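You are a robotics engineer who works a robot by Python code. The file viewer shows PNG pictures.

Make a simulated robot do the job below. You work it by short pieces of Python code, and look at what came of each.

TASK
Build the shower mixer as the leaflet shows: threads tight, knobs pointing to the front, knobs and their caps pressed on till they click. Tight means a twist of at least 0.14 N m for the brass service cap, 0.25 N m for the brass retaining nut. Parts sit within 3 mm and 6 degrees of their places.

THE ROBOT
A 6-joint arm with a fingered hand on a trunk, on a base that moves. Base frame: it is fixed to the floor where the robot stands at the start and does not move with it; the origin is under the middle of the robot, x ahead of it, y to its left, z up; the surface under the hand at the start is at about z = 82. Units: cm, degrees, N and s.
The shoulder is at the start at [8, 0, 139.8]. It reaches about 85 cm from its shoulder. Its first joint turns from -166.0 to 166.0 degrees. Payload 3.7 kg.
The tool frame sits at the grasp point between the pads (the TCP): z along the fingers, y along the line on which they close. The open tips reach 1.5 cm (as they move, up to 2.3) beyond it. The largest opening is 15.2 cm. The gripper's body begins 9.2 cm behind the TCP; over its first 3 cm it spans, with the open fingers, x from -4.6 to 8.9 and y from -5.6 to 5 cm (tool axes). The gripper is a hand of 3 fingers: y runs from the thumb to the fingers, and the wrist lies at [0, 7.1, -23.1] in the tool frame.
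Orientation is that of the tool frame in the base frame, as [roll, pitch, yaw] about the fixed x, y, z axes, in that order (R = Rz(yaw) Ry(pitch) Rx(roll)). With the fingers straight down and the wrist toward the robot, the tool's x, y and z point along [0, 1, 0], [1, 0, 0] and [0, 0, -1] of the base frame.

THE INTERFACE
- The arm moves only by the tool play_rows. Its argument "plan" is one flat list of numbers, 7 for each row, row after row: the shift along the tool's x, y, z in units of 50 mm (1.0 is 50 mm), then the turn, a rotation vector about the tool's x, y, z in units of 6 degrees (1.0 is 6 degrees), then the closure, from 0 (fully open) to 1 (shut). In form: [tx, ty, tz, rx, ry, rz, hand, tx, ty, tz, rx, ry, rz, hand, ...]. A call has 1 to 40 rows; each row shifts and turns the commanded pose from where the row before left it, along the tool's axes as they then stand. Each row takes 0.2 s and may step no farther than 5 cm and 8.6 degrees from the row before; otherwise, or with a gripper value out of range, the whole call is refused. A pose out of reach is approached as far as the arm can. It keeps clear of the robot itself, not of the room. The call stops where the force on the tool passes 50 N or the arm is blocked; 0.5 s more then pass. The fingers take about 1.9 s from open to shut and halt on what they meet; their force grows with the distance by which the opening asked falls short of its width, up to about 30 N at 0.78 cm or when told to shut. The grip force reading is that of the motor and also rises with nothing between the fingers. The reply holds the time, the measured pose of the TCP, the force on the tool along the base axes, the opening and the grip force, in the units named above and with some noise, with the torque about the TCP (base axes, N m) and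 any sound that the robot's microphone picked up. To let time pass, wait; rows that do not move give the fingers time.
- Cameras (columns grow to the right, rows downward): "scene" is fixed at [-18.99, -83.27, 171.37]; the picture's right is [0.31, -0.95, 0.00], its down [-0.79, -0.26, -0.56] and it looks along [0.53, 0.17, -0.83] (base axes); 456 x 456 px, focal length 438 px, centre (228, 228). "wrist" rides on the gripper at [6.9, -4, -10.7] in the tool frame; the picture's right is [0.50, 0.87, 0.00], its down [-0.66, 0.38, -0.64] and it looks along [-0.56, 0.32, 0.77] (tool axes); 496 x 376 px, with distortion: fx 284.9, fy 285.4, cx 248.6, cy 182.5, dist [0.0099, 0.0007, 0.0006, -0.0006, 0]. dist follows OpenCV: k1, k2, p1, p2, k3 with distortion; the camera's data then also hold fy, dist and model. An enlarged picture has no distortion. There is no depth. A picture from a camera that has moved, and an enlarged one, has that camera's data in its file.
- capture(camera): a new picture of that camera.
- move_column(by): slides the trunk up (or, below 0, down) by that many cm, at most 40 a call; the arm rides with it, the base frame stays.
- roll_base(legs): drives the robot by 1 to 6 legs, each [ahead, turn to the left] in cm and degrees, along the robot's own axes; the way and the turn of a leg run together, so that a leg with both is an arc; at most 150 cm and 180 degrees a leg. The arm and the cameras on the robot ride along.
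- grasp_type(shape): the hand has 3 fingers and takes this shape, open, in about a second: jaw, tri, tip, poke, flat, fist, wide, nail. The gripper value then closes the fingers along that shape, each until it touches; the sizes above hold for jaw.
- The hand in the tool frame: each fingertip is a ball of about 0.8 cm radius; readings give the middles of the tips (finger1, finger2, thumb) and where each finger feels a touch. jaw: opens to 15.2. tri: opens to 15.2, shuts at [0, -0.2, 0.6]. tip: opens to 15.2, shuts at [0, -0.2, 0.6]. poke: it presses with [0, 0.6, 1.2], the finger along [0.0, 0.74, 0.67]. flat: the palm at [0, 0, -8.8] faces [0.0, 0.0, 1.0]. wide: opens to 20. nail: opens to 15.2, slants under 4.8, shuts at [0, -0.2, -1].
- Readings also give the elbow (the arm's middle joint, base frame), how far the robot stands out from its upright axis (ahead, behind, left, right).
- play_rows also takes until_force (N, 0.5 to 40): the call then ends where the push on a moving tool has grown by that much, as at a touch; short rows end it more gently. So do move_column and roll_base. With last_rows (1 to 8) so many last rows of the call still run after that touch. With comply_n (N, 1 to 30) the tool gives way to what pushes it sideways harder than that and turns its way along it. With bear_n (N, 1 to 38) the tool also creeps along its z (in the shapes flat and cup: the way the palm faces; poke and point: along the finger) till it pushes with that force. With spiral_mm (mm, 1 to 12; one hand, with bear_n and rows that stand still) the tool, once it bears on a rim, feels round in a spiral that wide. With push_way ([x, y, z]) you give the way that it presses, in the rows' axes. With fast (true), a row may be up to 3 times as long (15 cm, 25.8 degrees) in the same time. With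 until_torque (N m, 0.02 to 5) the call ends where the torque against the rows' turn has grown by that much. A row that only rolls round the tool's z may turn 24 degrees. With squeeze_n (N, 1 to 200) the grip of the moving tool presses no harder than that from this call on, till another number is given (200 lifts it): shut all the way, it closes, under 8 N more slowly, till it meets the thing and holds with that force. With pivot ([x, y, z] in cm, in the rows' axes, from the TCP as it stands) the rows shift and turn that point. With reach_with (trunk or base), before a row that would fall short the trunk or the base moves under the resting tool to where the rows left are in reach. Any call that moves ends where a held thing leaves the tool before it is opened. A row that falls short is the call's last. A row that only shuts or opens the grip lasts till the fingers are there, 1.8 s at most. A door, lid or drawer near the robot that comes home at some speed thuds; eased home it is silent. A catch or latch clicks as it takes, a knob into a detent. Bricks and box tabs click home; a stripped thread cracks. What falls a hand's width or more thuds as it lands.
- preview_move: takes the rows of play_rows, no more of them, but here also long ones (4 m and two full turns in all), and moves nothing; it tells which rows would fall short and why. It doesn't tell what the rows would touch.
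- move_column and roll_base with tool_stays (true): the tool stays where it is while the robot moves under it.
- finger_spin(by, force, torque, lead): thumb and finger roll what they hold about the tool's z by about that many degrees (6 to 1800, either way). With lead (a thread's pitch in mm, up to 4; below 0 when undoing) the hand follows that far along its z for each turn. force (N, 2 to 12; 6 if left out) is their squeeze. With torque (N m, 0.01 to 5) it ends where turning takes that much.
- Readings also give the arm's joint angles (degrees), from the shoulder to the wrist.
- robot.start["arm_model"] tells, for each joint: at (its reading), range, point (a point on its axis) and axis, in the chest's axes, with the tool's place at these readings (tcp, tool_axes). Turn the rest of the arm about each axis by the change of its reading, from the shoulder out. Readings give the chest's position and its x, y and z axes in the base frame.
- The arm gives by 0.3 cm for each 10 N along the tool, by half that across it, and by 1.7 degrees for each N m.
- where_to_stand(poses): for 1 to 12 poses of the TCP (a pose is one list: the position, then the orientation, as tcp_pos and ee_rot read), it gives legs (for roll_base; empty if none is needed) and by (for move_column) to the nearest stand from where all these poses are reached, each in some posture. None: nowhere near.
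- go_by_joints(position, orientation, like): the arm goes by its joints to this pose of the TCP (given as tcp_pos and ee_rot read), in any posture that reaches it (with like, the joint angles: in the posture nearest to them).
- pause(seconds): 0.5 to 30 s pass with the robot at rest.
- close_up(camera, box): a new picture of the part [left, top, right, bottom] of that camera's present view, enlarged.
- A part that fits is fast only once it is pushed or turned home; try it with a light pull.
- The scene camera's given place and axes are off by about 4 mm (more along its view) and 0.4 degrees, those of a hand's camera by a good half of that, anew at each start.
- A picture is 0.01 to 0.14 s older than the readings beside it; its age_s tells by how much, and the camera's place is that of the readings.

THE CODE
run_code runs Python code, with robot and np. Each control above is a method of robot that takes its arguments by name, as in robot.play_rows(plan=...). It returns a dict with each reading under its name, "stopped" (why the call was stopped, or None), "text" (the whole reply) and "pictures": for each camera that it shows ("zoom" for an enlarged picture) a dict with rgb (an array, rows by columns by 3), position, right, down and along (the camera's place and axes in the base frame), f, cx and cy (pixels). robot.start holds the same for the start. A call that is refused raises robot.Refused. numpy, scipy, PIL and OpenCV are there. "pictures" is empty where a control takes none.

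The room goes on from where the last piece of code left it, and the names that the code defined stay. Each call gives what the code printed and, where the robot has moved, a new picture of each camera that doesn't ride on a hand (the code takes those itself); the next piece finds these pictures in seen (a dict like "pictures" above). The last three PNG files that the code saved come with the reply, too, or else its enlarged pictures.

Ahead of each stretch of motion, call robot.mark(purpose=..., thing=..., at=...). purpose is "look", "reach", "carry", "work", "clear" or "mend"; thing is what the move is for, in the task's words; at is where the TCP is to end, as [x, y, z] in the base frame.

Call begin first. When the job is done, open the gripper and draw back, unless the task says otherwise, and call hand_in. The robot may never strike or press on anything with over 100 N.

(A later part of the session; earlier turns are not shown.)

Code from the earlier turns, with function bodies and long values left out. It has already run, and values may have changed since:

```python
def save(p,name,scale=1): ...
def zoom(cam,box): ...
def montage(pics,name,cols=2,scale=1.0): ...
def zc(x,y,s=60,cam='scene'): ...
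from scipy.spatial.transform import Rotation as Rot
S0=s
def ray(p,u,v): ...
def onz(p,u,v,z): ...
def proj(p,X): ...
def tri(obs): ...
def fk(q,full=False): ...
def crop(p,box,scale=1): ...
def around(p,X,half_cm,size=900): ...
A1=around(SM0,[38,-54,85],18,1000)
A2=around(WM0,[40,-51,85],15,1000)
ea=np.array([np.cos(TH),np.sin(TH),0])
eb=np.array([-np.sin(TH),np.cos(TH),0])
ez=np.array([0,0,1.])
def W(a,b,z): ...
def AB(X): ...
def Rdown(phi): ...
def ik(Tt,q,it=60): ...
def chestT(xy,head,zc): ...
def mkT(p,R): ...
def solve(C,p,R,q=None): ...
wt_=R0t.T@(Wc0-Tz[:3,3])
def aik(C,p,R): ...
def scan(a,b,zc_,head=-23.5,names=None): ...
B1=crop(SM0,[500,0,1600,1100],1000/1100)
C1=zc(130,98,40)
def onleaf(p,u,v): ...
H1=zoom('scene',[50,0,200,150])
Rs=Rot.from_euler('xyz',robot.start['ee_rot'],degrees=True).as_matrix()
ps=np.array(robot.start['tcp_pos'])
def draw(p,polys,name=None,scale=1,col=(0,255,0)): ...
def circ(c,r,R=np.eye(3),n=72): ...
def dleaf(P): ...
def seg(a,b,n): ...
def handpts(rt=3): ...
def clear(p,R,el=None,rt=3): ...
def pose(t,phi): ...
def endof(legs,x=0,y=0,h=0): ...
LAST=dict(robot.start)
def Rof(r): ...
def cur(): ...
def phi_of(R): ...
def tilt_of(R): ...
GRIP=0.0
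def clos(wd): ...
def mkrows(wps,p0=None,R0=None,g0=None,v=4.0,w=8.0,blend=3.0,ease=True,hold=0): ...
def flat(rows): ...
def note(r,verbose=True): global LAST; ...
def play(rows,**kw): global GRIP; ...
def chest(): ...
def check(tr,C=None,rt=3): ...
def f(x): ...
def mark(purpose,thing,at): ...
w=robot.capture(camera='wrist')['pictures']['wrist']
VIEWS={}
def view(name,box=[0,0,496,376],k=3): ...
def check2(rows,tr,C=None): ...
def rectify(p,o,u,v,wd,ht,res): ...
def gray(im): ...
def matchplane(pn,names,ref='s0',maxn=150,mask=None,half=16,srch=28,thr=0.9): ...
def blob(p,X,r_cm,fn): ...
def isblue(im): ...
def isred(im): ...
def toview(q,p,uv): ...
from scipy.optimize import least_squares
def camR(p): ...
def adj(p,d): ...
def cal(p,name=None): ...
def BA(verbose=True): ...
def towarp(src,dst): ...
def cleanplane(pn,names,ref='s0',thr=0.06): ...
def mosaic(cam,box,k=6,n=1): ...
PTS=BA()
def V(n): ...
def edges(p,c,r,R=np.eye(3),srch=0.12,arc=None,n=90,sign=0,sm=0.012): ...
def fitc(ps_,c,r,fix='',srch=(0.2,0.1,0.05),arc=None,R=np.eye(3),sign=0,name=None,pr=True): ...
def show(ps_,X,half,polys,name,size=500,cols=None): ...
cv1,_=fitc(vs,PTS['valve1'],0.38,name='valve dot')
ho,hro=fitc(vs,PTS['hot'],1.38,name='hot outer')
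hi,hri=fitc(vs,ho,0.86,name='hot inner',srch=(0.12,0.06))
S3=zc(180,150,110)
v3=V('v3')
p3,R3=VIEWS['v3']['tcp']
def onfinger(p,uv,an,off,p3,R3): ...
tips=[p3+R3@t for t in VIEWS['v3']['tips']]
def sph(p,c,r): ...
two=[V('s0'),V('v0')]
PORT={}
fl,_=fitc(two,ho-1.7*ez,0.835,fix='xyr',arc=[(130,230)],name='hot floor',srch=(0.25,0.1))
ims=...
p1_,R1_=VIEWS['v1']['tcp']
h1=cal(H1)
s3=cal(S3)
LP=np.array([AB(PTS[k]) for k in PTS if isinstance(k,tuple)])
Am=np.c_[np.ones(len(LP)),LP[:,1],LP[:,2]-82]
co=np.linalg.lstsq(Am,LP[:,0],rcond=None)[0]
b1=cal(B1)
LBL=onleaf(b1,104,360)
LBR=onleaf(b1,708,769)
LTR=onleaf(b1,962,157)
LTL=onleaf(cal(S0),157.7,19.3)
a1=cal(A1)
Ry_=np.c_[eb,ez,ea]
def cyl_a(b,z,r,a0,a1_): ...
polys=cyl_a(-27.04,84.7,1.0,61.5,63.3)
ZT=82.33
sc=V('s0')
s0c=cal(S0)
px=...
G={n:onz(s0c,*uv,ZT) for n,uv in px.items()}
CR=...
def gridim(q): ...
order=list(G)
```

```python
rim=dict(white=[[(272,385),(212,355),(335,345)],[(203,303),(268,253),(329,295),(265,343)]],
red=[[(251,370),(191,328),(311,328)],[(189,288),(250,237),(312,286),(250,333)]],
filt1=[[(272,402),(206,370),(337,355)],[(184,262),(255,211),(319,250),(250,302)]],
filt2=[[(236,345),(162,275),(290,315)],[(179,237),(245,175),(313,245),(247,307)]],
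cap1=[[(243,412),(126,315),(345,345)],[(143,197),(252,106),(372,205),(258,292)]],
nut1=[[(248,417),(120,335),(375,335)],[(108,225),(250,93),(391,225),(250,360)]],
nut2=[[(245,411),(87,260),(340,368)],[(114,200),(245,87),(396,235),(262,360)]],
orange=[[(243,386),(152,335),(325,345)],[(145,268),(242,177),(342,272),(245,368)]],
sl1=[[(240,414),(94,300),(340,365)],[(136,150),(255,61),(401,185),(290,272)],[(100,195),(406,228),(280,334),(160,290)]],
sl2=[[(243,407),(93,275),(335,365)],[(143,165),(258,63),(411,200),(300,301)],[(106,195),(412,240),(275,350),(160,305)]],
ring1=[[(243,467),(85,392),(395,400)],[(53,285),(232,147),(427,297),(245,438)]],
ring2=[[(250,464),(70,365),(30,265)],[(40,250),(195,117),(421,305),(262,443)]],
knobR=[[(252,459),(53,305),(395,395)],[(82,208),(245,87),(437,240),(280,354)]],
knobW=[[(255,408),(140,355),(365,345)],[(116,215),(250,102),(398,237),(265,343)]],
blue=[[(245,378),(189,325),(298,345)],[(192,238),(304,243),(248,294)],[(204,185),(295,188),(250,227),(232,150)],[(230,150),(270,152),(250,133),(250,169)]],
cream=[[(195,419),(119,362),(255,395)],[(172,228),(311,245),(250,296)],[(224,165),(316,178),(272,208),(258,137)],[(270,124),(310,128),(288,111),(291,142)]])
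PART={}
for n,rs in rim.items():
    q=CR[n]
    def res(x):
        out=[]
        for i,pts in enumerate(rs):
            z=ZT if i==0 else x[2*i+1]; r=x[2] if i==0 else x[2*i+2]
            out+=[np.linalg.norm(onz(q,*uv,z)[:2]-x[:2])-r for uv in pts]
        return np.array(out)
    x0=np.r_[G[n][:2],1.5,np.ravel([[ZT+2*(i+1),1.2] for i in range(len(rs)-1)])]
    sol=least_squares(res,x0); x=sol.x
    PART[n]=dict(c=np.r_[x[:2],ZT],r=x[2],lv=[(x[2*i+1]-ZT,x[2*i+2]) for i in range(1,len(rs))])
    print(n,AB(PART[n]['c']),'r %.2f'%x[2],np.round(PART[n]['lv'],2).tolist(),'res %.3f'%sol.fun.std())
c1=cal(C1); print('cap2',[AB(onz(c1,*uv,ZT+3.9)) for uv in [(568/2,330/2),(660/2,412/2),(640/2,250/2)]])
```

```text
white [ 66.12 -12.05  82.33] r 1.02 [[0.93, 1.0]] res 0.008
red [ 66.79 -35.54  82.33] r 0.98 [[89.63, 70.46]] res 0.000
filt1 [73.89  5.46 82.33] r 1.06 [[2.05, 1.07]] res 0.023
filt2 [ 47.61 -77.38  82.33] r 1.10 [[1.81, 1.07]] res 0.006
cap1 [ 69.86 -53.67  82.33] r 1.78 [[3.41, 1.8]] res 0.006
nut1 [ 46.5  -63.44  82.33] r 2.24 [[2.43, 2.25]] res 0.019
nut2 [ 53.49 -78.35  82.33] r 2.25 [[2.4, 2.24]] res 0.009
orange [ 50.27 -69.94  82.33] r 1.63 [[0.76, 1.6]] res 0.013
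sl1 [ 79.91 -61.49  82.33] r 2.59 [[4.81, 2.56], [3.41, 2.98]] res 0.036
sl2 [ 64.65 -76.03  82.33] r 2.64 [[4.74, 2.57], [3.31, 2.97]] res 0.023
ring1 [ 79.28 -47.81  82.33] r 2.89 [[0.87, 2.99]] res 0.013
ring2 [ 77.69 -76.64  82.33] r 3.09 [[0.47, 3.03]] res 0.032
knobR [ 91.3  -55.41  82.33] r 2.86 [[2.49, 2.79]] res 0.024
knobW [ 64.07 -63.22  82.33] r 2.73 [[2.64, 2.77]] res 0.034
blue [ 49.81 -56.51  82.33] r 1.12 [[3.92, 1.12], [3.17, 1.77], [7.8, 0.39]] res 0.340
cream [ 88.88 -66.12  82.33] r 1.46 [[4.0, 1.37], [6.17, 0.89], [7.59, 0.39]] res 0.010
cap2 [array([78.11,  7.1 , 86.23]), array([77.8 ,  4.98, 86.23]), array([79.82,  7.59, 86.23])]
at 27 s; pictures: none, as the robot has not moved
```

```python
PART['red']['lv']=[(0.93,1.0)]; PART['blue']['lv']=[(4.0,1.15),(6.17,0.89),(7.59,0.39)]
PART['valve1']=dict(c=np.r_[cv1[:2],ZT],r=0.8,lv=[(2.5,0.8)])
PART['cap2']=dict(c=W(79.2,6.9,ZT),r=1.8,lv=[(3.4,1.8)])
for n,b_ in dict(hot=-27.04,L=-33.54,R=-41.55,cold=-48.05).items(): PORT[n]=W(55.72,b_,86.87 if n in('hot','cold') else 88.45)
OBST={}
def setcyl(n,c,lv): OBST[n]=[('cyl',AB(c)[:2],r,c[2]+h) for h,r in lv]
for n,p in PART.items(): setcyl(n,p['c'],p['lv'])
OBST['board']=[('box',(50.2,63.2),(-52.55,-22.55),83.75)]; OBST['bar']=[('box',(53.7,57.7),(-50,-25),85.3)]
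for n in('hot','cold'): setcyl(n,PORT[n],[(0,1.335)]); OBST[n+'pipe']=[('pipe',(57,62.7),AB(PORT[n])[1],84.65,1.0)]
for n in('L','R'): setcyl(n,PORT[n],[(0,1.89),(-1.5,2.65)])
OBST['tray']=[('box',(82,95),(-85,-69),85)]; OBST['plate']=[('box',(45,63),(-20,9),84.1)]; OBST['lever']=[('box',(56.5,62),(-64.5,-61),85)]
OBST['table']=[('box',(41.8,99),(-86,11),ZT)]
LF0=W(69.72,-41.9,82); LFu=W(69.58,0.25,82)-LF0; LFv=W(0.5747*26.9,0,26.9)
def dobj(o,Q):
    if o[0]=='cyl': d=np.c_[np.linalg.norm(Q[:,:2]-o[1],axis=1)-o[2],Q[:,2]-o[3]]
    elif o[0]=='box': d=np.c_[np.maximum(o[1][0]-Q[:,0],Q[:,0]-o[1][1]),np.maximum(o[2][0]-Q[:,1],Q[:,1]-o[2][1]),Q[:,2]-o[3]]
    elif o[0]=='pipe': d=np.c_[np.maximum(o[1][0]-Q[:,0],Q[:,0]-o[1][1]),np.hypot(Q[:,1]-o[2],Q[:,2]-o[3])-o[4]]
    return np.linalg.norm(d.clip(0),axis=1)+d.max(1).clip(None,0)
def handpts(rt=3):
    P=[];Rr=[];Nm=[]
    def add(ps_,r,nm):
        for p,rr in zip(ps_,np.broadcast_to(r,len(ps_))): P.append(p);Rr.append(rr);Nm.append(nm)
    add(seg([0,0,-11.5],[0,0,-12.5],2),4.6,'palm'); add(seg([0,0,-14.6],[0,7.1,-23.1],5),3.8,'wrist')
    add([[7.7,-4.5,-11.9]],2.1,'cam'); k=(rt-2.5)/5.9
    for an,nm,pip,dip in ((30,'f1',(5.6,-4.2),(4.25,-0.92)),(150,'f2',(5.6,-4.2),(4.25,-0.92)),(-90,'th',(5.9,-4.24),(3.8,-1.35))):
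        u=np.array([np.cos(np.radians(an)),np.sin(np.radians(an)),0]); z_=np.array([0,0,1.]); f_=lambda a:u*a[0]+z_*a[1]
        pip=np.array(pip)*(1-k)+np.array([6.9,-5.1])*k; dip=np.array(dip)*(1-k)+np.array([8.1,-1.9])*k
        add(seg(f_((4.1,-9)),f_(pip),6),1.05,nm); add(seg(f_(pip),f_(dip),5),0.95,nm); add(seg(f_(dip),f_((rt,0.6)),6),[1,1.03,1.05,1.03,0.95,0.8],nm+'tip')
    return np.array(P),np.array(Rr),Nm
def clear(p,R,el=None,rt=3,skip=()):
    P,Rr,Nm=handpts(rt); Pw=p+P@R.T
    if el is not None:
        Pw=np.vstack([Pw,seg(el,p+R@wt_,8)]); Rr=np.r_[Rr,[5.5]+[4.2]*7]; Nm=Nm+['fore']*8
    d=dleaf(Pw)-Rr; i=d.argmin(); best=(float(d[i]),Nm[i]+'-leaflet'); Q=np.c_[Pw@ea,Pw@eb,Pw[:,2]]
    for n,os_ in OBST.items():
        if n in skip: continue
        for o in os_:
            d=dobj(o,Q)-Rr; i=d.argmin()
            if d[i]<best[0]: best=(float(d[i]),Nm[i]+'-'+n)
    return round(best[0],2),best[1]
def check2(rows,tr,C=None,skip=(),need=0.15):
    C=chest() if C is None else C; worst=(1e9,); cl=(1e9,); elz=1e9; g=GRIP; ok=True
    for row,(p,R) in zip(rows,tr):
        q,m,el=aik(C,p,R); rt=HELD or 0.95+7.47*(1-min(g,row[6])); g=row[6]
        if q is None: print('  out of reach',AB(p),round(m,1)); ok=False; continue
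        if m<worst[0]: worst=(round(float(m),1),q.round())
        c=clear(p,R,el,rt,skip); elz=min(elz,el[2])
        if c[0]<cl[0]: cl=c
    pv=robot.preview_move(plan=flat(rows[:40]))['text'].split('\n')[0]
    print('  rows',len(tr),'joint margin',worst,'clear',cl,'elbow z %.0f'%elz,'|',pv)
    return ok and worst[0]>0 and cl[0]>need and not pv.startswith('would fall')
HELD=None
for phi in range(210,256,5):
    print(phi,[clear(np.r_[cv1[:2],84.95],Rdown(phi),None,rt,('valve1',)) for rt in (2.4,1.6)],aik(chest(),np.r_[cv1[:2],84.95],Rdown(phi))[0].round())
```

```text
210 [(-0.75, 'f1tip-hotpipe'), (-0.54, 'f1tip-hotpipe')] [  -6.    5.    0.   97.  -33.  -79. -124.]
215 [(-0.55, 'f1tip-hotpipe'), (-0.34, 'f1tip-hotpipe')] [  -6.    4.    0.   98.  -31.  -76. -129.]
220 [(-0.29, 'f1tip-hotpipe'), (-0.12, 'f1tip-hotpipe')] [  -5.    3.    0.   99.  -28.  -74. -134.]
225 [(-0.01, 'f1tip-hotpipe'), (0.12, 'f1tip-hotpipe')] [  -4.    2.    0.  100.  -25.  -71. -140.]
230 [(0.15, 'f1tip-board'), (0.38, 'f1tip-hotpipe')] [  -3.    2.    0.  101.  -22.  -69. -145.]
235 [(0.21, 'f1tip-board'), (0.51, 'f1tip-board')] [  -2.    1.    0.  101.  -18.  -67. -151.]
240 [(0.28, 'f1tip-board'), (0.57, 'f1tip-board')] [  -1.    1.    0.  102.  -15.  -65. -158.]
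245 [(0.35, 'f1tip-board'), (0.63, 'f1tip-board')] [  -0.    1.    0.  102.  -10.  -64. -164.]
250 [(0.43, 'f1tip-board'), (0.61, 'th-leaflet')] [   1.    0.    0.  102.   -6.  -63. -171.]
255 [(0.42, 'th-leaflet'), (0.48, 'th-leaflet')] [   2.    0.    0.  103.   -2.  -63. -177.]
at 27 s; pictures: none, as the robot has not moved
```

```python
def tipc(ft=None):
    ft=np.array(LAST['fingertips'] if ft is None else ft,float); A_=2*(ft[1:,:2]-ft[0,:2]); b_=(ft[1:,:2]**2).sum(1)-(ft[0,:2]**2).sum()
    c=np.linalg.solve(A_,b_); return np.r_[c,ft[:,2].mean()],np.linalg.norm(ft[0,:2]-c)
print(tipc())
R=Rdown(238); pg=np.r_[cv1[:2],84.95]-R@np.array([0,-0.1,0])
rows,tr=mkrows([(pg+2.2*ez,R,clos(2.4)),(pg,R,None)],v=2.0,blend=1)
if check2(rows,tr,skip=('valve1',)):
    play(rows); print('err',AB(cur()[0]-pg),tipc())
    z=cal(zoom('wrist',[150,40,350,240])); draw(z,[circ(cv1,0.447),circ(cv1-0.08*ez,0.8)],'a.png',2)
```

```text
(array([ 0.02, -0.09,  0.57]), np.float64(2.484772668220865))
  rows 7 joint margin (15.7, array([  -2.,    1.,    0.,  106.,  -16.,  -70., -156.])) clear (0.29, 'f1tip-board') elbow z 106 | every row is in reach
t 28.6 tcp(ab) [ 66.34 -28.18  84.84] phi 238.1 tilt [0.14 0.03] F(ab) [-0.2 -0.3  0.5] Tq [0.04, 0.01, -0.03] w 2.44 gf 0.2 stop: None
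    fingertips: [[1.73, 1.02, 0.55], [-1.69, 0.97, 0.57], [0.0, -2.05, 0.61]] | joint angles: [-1.4, 0.7, 0.0, 101.8, -15.9, -65.5, -155.3] | joints allow a turn about the tool's z of: [90.0, -10.0]
err [ 0.   -0.21 -0.11] (array([ 0.04, -0.05,  0.58]), np.float64(2.0028946701400137))
at 29 s; pictures: scene, a.png
```

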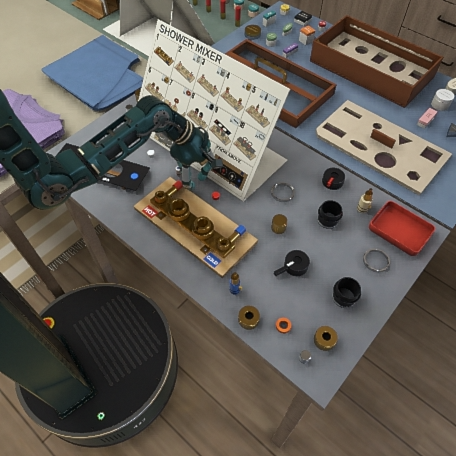

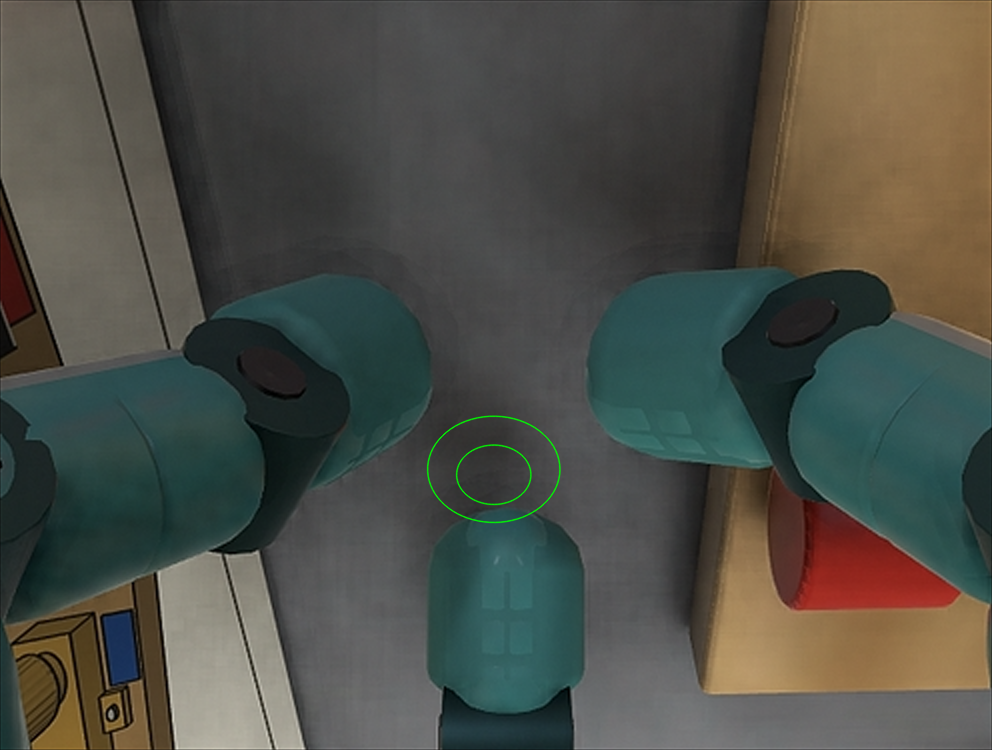

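```python
print(LAST['text'])
save(zc(190,178,60),'a.png',2)
save(robot.capture(camera='wrist')['pictures']['wrist'],'b.png',2)
z=cal(zoom('wrist',[200,110,300,200])); draw(z,[circ(cv1,0.447),circ(cv1-0.08*ez,0.8),circ(np.r_[cv1[:2],ZT],0.8)],'c.png',2)
```

```text
time: 28.6
tcp_pos: [49.6, -52.3, 84.84]
ee_rot: [-179.9, 0.1, -145.4]
force: [-0.3, -0.2, 0.5]
torque: [0.04, 0.01, -0.03]
grip_width: 2.44
grasp_force: 0.2
shape: tip
fingertips: [[1.73, 1.02, 0.55], [-1.69, 0.97, 0.57], [0.0, -2.05, 0.61]]
joint angles: [-1.4, 0.7, 0.0, 101.8, -15.9, -65.5, -155.3]
elbow: [23.18, -32.29, 105.67]
joints allow a turn about the tool's z of: [90.0, -10.0]
trunk travel left (down, up): [-75.8, 8.2]
robot x, y, heading: [13.41, -25.73, -34.0]
stands out: [51.3, 26.8, 30.4, 30.4]
chest position: [13.38, -25.58, 139.72]
chest axes: [[0.829, -0.5593, 0.0001], [0.5593, 0.829, 0.0], [-0.0001, 0.0, 1.0]]
at 29 s; pictures: a.png, b.png, c.png
```

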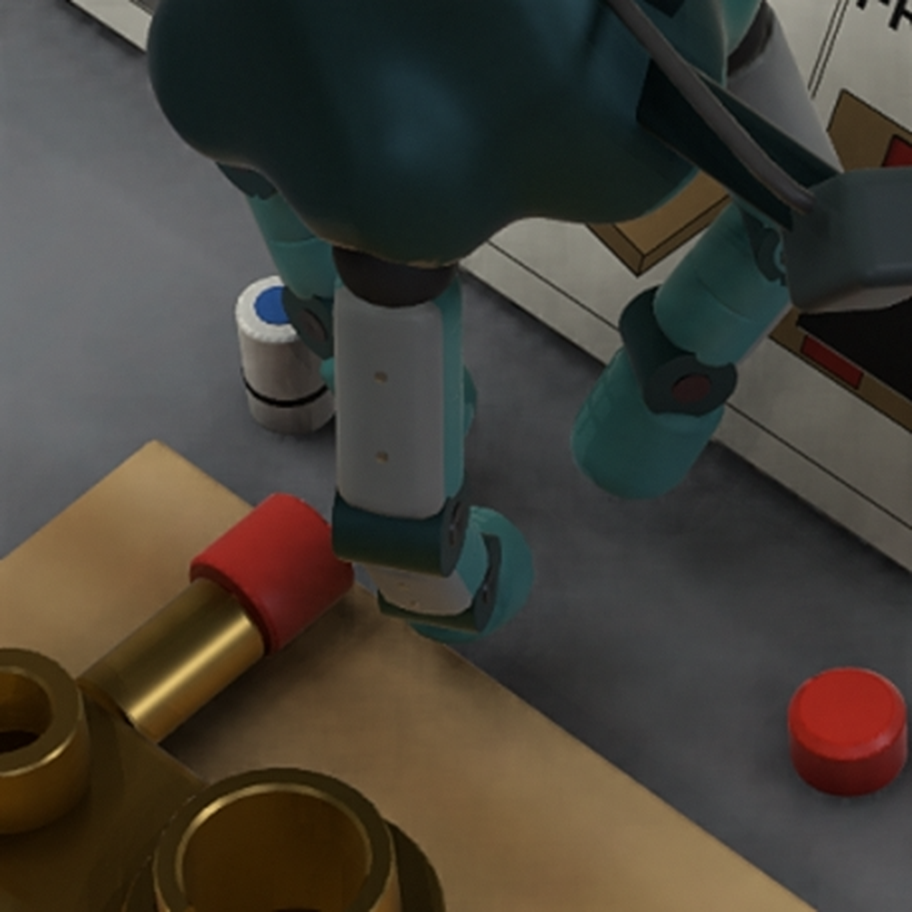

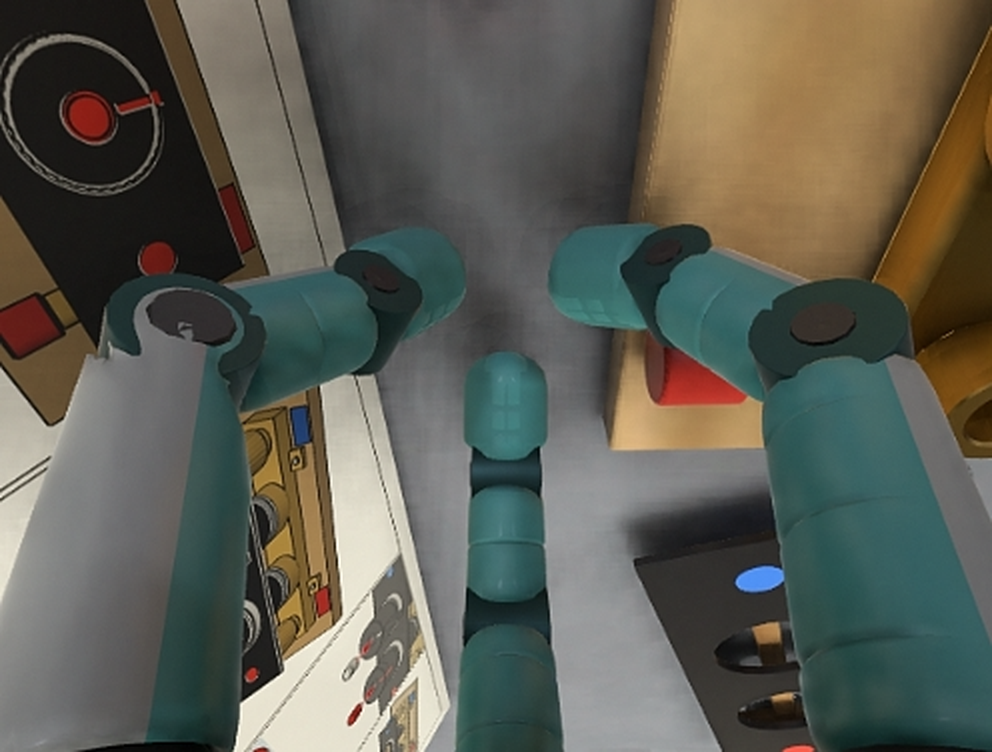

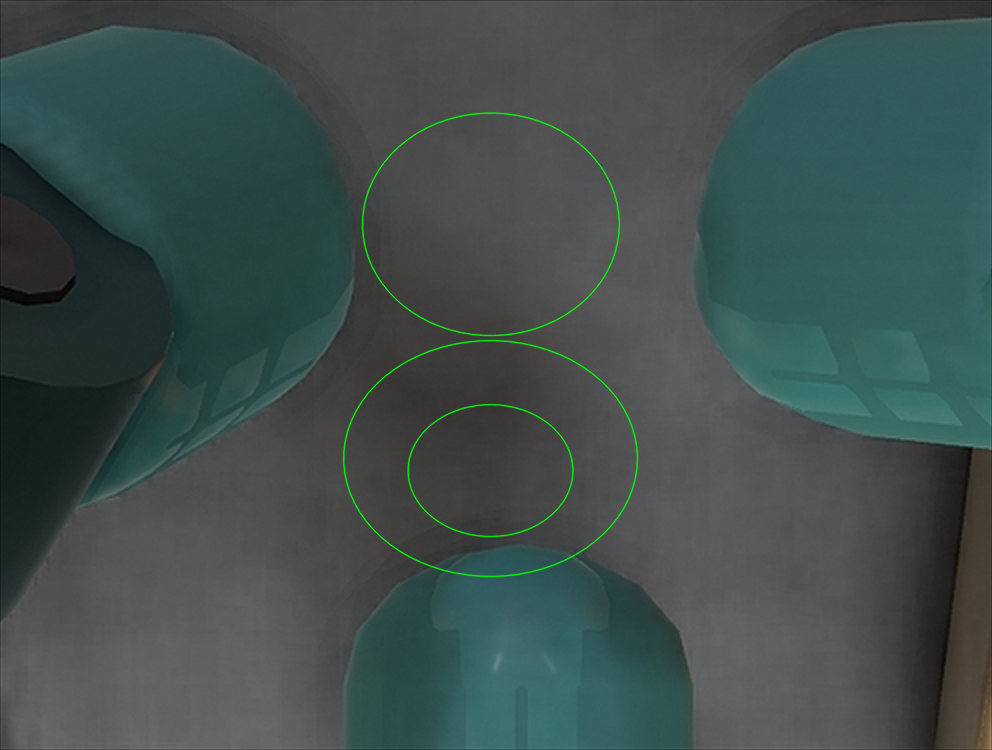

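```python
zs=cal(zc(181,171,30))
d=blob(zs,W(66.4,-24,84.85),2.5,isblue); print(d)
c0=onz(zs,*d,84.85); print(AB(c0))
c,_=fitc([zs],c0,0.447,fix='zr',arc=[(-170,-10)],name='dot'); c,_=fitc([zs],c0,0.447,fix='zr',name='dot')
cb,_=fitc([zs],np.r_[c[:2],82.4],0.8,fix='zr',arc=[(-80,40)],name='foot',srch=(0.3,0.15,0.08))
draw(zs,[circ(c,0.447),circ(c-0.08*ez,0.8),circ(np.r_[c[:2],82.4],0.8)],'a.png',2)
print(np.round(rows,3)); print([AB(t[0]) for t in tr])
sm=mosaic('scene',[130,140,270,290],k=4); save(sm,'b.png',1.4)
```

```text
[179.46 184.12]
[ 65.98 -22.79  84.85]
dot [ 66.095 -22.896  84.85 ] r 0.447 med 0.004 n 40
dot [ 66.092 -22.899  84.85 ] r 0.447 med 0.005 n 59
foot [ 66.105 -22.944  82.4  ] r 0.800 med 0.007 n 30
[[-0.   -0.01  0.04 -0.   -0.   -0.35  0.81]
 [-0.01 -0.04  0.11 -0.   -0.   -1.    0.81]
 [-0.   -0.04  0.12 -0.   -0.01 -1.13  0.82]
 [ 0.   -0.04  0.12 -0.   -0.01 -1.13  0.83]
 [ 0.01 -0.03  0.16 -0.   -0.   -1.02  0.84]
 [ 0.   -0.    0.28  0.    0.    0.    0.84]
 [ 0.   -0.    0.11  0.    0.    0.    0.84]]
[array([ 65.83, -27.34,  89.41]), array([ 65.95, -27.49,  88.88]), array([ 66.08, -27.65,  88.29]), array([ 66.22, -27.82,  87.69]), array([ 66.33, -27.95,  86.88]), array([ 66.34, -27.97,  85.48]), array([ 66.34, -27.97,  84.95])]
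at 29 s; pictures: a.png, b.png
```

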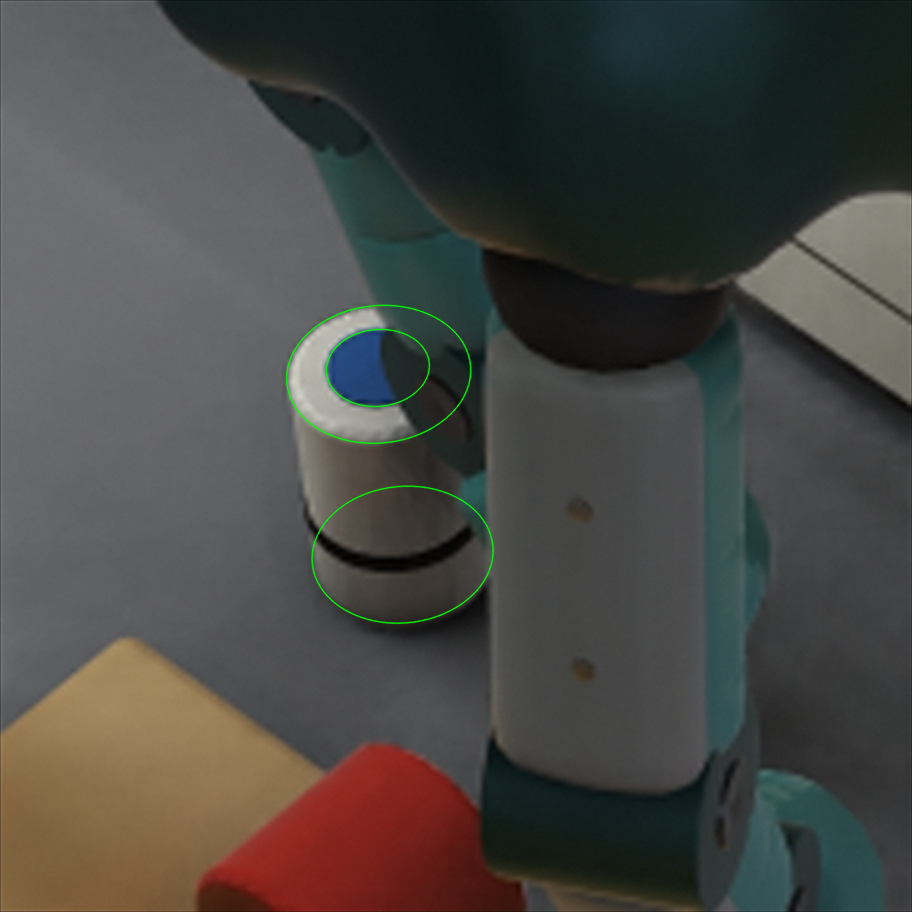

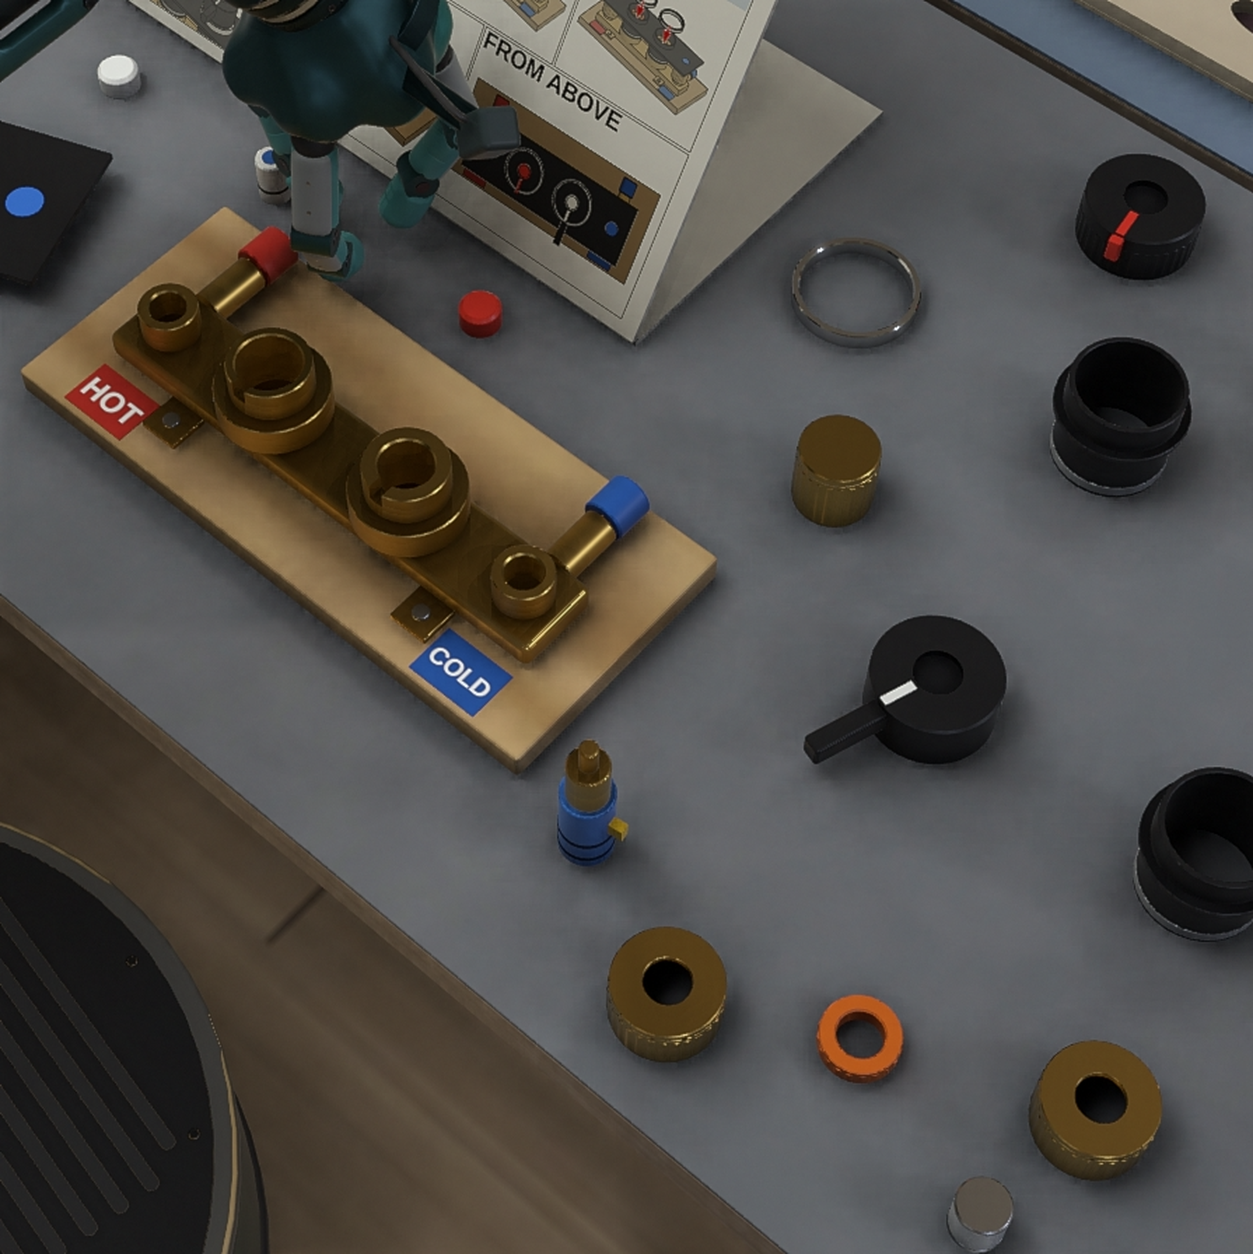

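```python
cv1=np.r_[(c[:2]+cb[:2])/2,84.85]; setcyl('valve1',np.r_[cv1[:2],ZT],[(2.5,0.8)])
CMD=cur()
def play(rows,sync=False,**kw):
    global GRIP,CMD
    r=robot.play_rows(plan=flat(rows),**kw); GRIP=float(np.asarray(rows)[-1][6]); note(r)
    p,R=CMD
    for row in rows: p=p+R@np.array(row[:3])*5; R=R@Rot.from_rotvec(np.radians(np.array(row[3:6])*6)).as_matrix()
    pm,Rm=cur(); print('    meas-cmd',AB(pm-p),np.degrees(Rot.from_matrix(Rm@R.T).as_rotvec()))
    CMD=(pm,Rm) if (sync or r['stopped']) else (p,R)
    return r
def path(wps,**kw): return mkrows(wps,CMD[0],CMD[1],**kw)
for phi in range(215,246,10):
    print(phi,[clear(np.r_[cv1[:2],84.9],Rdown(phi),None,rt,('valve1',)) for rt in (2.4,1.6)])
R=Rdown(232); pg=np.r_[cv1[:2],84.9]-R@np.array([0.02,-0.07,0])
mark('mend','check valve',pg)
rows,tr=path([(CMD[0]+2.6*ez,None,None),(pg+2.5*ez,R,clos(2.7)),(pg,R,None)],v=2.2,blend=1)
check2(rows[:6],tr[:6])
if check2(rows,tr,skip=('valve1',)):
    play(rows); print('err',AB(cur()[0]-pg),tipc())
    z=cal(zoom('wrist',[200,110,300,200])); draw(z,[circ(cv1,0.447),circ(cv1-0.08*ez,0.8),circ(np.r_[cv1[:2],ZT],0.8)],'c.png',1.5)
```

```text
215 [(-0.09, 'f1tip-board'), (0.17, 'f1tip-board')]
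225 [(-0.07, 'f1tip-board'), (0.2, 'f1tip-board')]
235 [(-0.01, 'f1tip-board'), (0.27, 'f1tip-board')]
245 [(0.07, 'f1tip-hotpipe'), (0.32, 'f1tip-hotpipe')]
  rows 6 joint margin (15.3, array([  -1.,    1.,    0.,  106.,  -15.,  -70., -157.])) clear (0.44, 'f2tip-valve1') elbow z 106 | every row is in reach
  rows 7 joint margin (15.3, array([  -1.,    1.,    0.,  106.,  -15.,  -70., -157.])) clear (-0.01, 'f1tip-board') elbow z 106 | every row is in reach
at 29 s; pictures: scene
```

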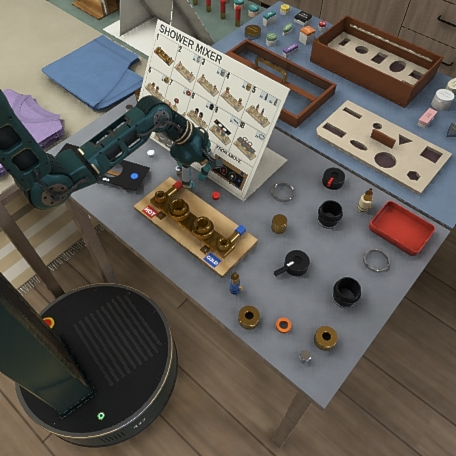

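```python
R=Rdown(241); pg=np.r_[cv1[:2],85.03]-R@np.array([0.02,-0.06,0])
mark('mend','check valve',pg)
rows,tr=path([(CMD[0]+2.6*ez,None,None),(pg+2.4*ez,R,None),(pg,R,None)],v=2.0,blend=1)
check2(rows[:6],tr[:6])
if check2(rows,tr,skip=('valve1',)):
    play(rows); print('err',AB(cur()[0]-pg),tipc())
    z=cal(zoom('wrist',[200,110,300,200])); draw(z,[circ(cv1,0.447),circ(cv1-0.08*ez,0.8),circ(np.r_[cv1[:2],ZT],0.8)],'c.png',1.5)
```

```text
rows 6 joint margin (15.3, array([  -1.,    1.,    0.,  106.,  -15.,  -70., -157.])) clear (0.43, 'f2tip-valve1') elbow z 106 | every row is in reach
  rows 7 joint margin (15.3, array([  -1.,    1.,    0.,  106.,  -15.,  -70., -157.])) clear (0.25, 'f1tip-board') elbow z 106 | every row is in reach
t 30.5 tcp(ab) [ 66.19 -22.84  85.14] phi 240.8 tilt [0.01 0.22] F(ab) [ 0.33  0.25 -0.2 ] Tq [-0.02, -0.01, 0.01] w 2.44 gf 0.1 stop: None
    fingertips: [[1.73, 1.02, 0.55], [-1.69, 0.97, 0.57], [0.0, -2.05, 0.61]] | joint angles: [-10.8, -0.4, 0.0, 103.5, -19.8, -68.3, -148.7] | joints allow a turn about the tool's z of: [80.0, -10.0]
    meas-cmd [0.13 0.03 0.11] [ 0.2 -0.1 -0.2]
err [0.13 0.03 0.11] (array([ 0.04, -0.05,  0.58]), np.float64(2.0028946701400137))
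at 30 s; pictures: scene, c.png
```

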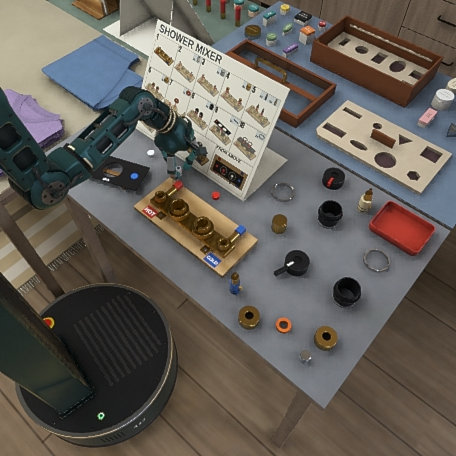

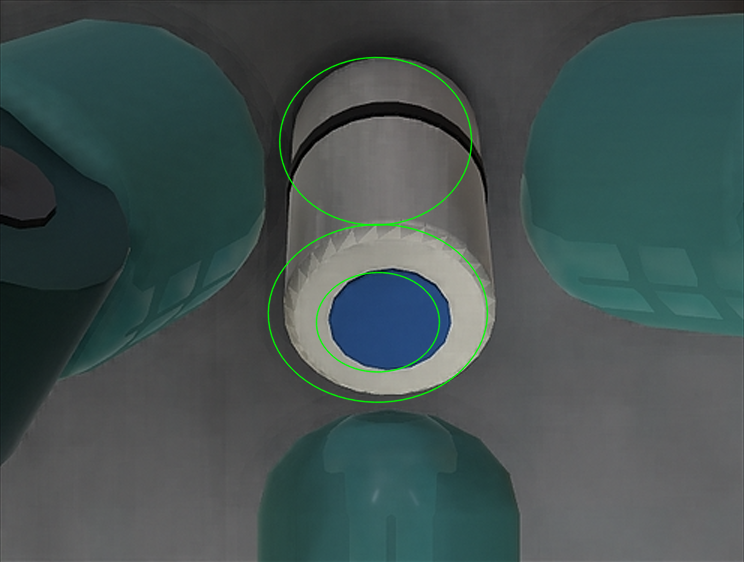

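```python
Ms=[]
for n in ['v0','v1','v2','v3']:
    p=VIEWS[n]; pt,Rt=p['tcp']; Ms.append(np.linalg.inv(mkT(pt,Rt))@mkT(p['position'],camR(p)))
    with np.printoptions(precision=3): print(n,Ms[-1][:3,3],Rot.from_matrix(Ms[-1][:3,:3]).as_euler('xyz',degrees=True))
z0=zoom('wrist',[200,110,300,200]); M=np.linalg.inv(mkT(*cur()))@mkT(z0['position'],camR(z0))
with np.printoptions(precision=3): print('now',M[:3,3],Rot.from_matrix(M[:3,:3]).as_euler('xyz',degrees=True),z0['age_s'],z0['cx'],z0['cy'],z0['f'],z0['position'],z['position'])
z=cal(z0); p,R=cur()
draw(z,[circ(cv1,0.447)]+[sph(z,p+R@t,0.8) for t in np.array(LAST['fingertips'])]+[[p+R@np.array([0,0,k])] for k in (0,1,2)],'c.png',1.5)
c,_=fitc([z],cv1,0.447,fix='zr'); print(R.T@(c-p), R.T@(cv1-p))
```

```text
v0 [  7.007  -4.088 -10.58 ] [-40.078   0.057  60.062]
v1 [  6.921  -4.096 -10.574] [-40.073  -0.016  59.905]
v2 [  7.025  -3.955 -10.622] [-40.161  -0.003  59.981]
v3 [  7.107  -4.121 -10.5  ] [-40.073   0.114  59.98 ]
now [  7.071  -3.883 -10.462] [-40.051   0.067  60.191] 0.027 241.9 302.1 1190.2 [ 48.3  -54.75  95.57] [ 48.614 -54.529  95.345]
 [ 66.012 -22.949  84.85 ] r 0.447 med 0.003 n 90
[0.18 0.1  0.29] [0.11 0.04 0.29]
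at 30 s; pictures: c.png
```

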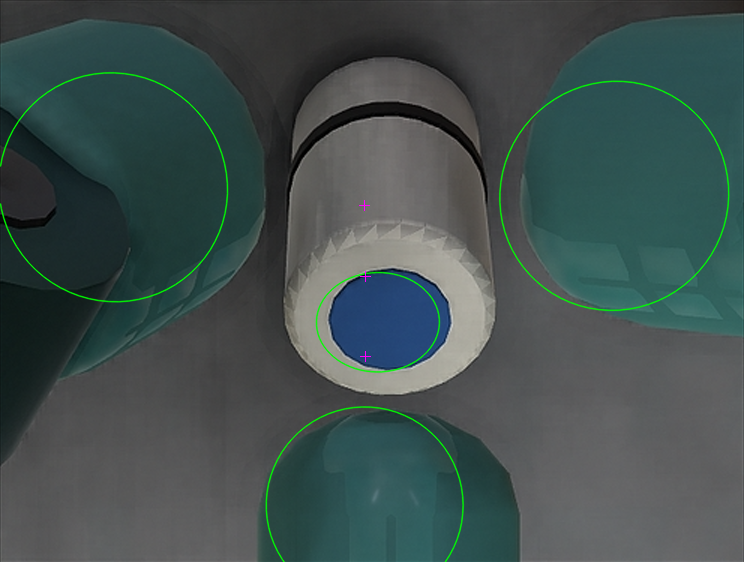

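```python
MOUNT=mkT(np.mean([m_[:3,3] for m_ in Ms+[M]],0),Rot.from_matrix([m_[:3,:3] for m_ in Ms+[M]]).mean().as_matrix())
def hold_rows(g,n=1): return np.array([[0,0,0,0,0,0,g]]*n,float)
mark('reach','check valve',CMD[0])
play(hold_rows(1.0),squeeze_n=8); print(tipc())
zg=zoom('wrist',[200,110,300,200]); z=cal(zg)
c,_=fitc([z],cv1,0.447,fix='zr'); c2,_=fitc([z],cv1,0.447,fix='r')
draw(z,[circ(c,0.447),circ(c-0.08*ez,0.8),circ(np.r_[c[:2],82.4],0.8)],'c.png',1.5)
```

```text
t 31.6 tcp(ab) [ 66.2  -22.84  85.15] phi 240.8 tilt [0.01 0.22] F(ab) [-0.22  0.01 -0.5 ] Tq [-0.01, 0.0, -0.03] w 1.4 gf 7.6 stop: None
    mean force: [0.2, -0.1, 0.37] | fingertips: [[1.18, 0.68, 0.54], [-1.21, 0.68, 0.45], [-0.07, -1.4, 0.63]] | touch: [[0.55, 0.35, 0.53], [-0.71, 0.29, 0.52], [0.0, -0.74, 0.49]] | joint angles: [-10.8, -0.4, 0.0, 103.5, -19.8, -68.3, -148.7] | joints allow a turn about the tool's z of: [80.0, -10.0]
    meas-cmd [0.14 0.04 0.12] [ 0.2 -0.1 -0.2]
(array([-0.02, -0.02,  0.54]), np.float64(1.3836416389382398))
 [ 66.012 -22.879  84.85 ] r 0.447 med 0.005 n 90
 [ 66.016 -22.96   84.962] r 0.447 med 0.004 n 90
at 32 s; pictures: scene, c.png
```

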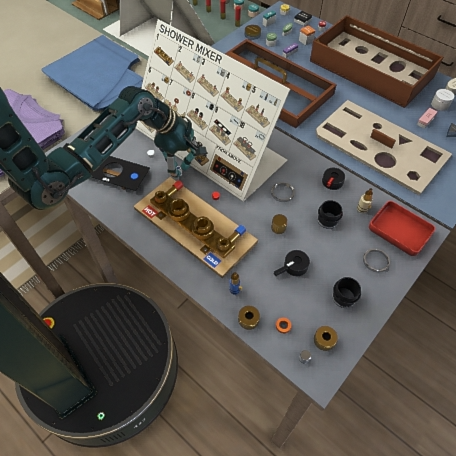

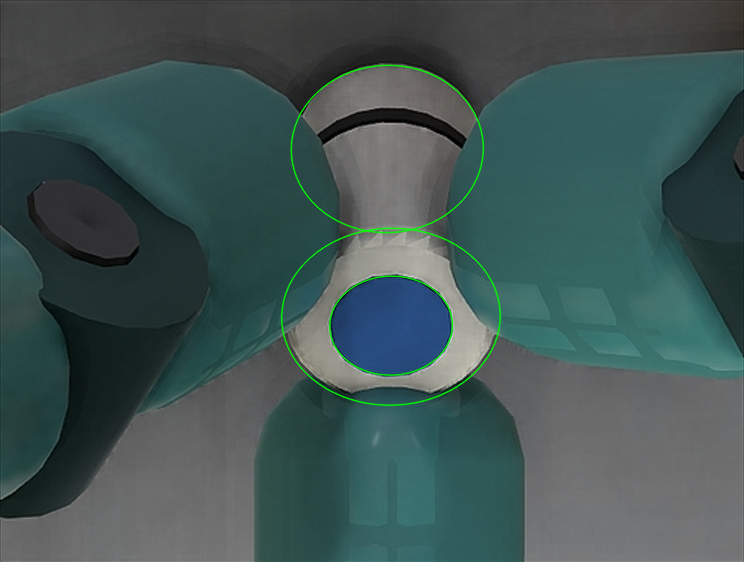

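```python
HELD=1.5; del OBST['valve1']
zg_tcp=CMD[0][2]; off=zg_tcp-ZT   # TCP above the foot of the held part
R=Rdown(222); ph=PORT['hot']+ez*(0.6+off)-R@np.array([-0.02,-0.02,0])
mark('carry','check valve',ph-1.9*ez)
rows,tr=path([(np.r_[CMD[0][:2],90.5],None,None),(ph+0.9*ez,R,None),(ph,R,None)],v=2.5,blend=2,hold=1)
if check2(rows,tr):
    play(rows); print(tipc())
    zh=view('h1',[190,90,310,200],k=6); z=cal(zh)
    draw(z,[circ(PORT['hot'],0.92),circ(PORT['hot']-0.04*ez,1.335)],'c.png',1)
```

```text
rows 9 joint margin (18.0, array([  -4.,  -13.,    0.,  129.,  -26.,  -84., -143.])) clear (1.0, 'f1tip-hotpipe') elbow z 105 | every row is in reach
t 33.9 tcp(ab) [ 55.78 -26.96  90.04] phi 221.8 tilt [-0.07  0.07] F(ab) [ 0.05  0.89 -0.3 ] Tq [0.01, -0.03, -0.01] w 1.41 gf 8.2 stop: None
    fingertips: [[1.18, 0.68, 0.54], [-1.21, 0.68, 0.45], [-0.05, -1.39, 0.46]] | touch: [[0.59, 0.43, 0.53], [-0.66, 0.31, 0.53], [0.01, -0.8, 0.44]] | joint angles: [-4.6, -13.8, 0.0, 127.6, -25.7, -82.8, -141.7] | joints allow a turn about the tool's z of: [50.0, -20.0]
    meas-cmd [ 0.09  0.07 -0.13] [ 0.09  0.03 -0.2 ]
(array([-0.02, -0.01,  0.48]), np.float64(1.3800815668919508))
at 34 s; pictures: scene, c.png
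```

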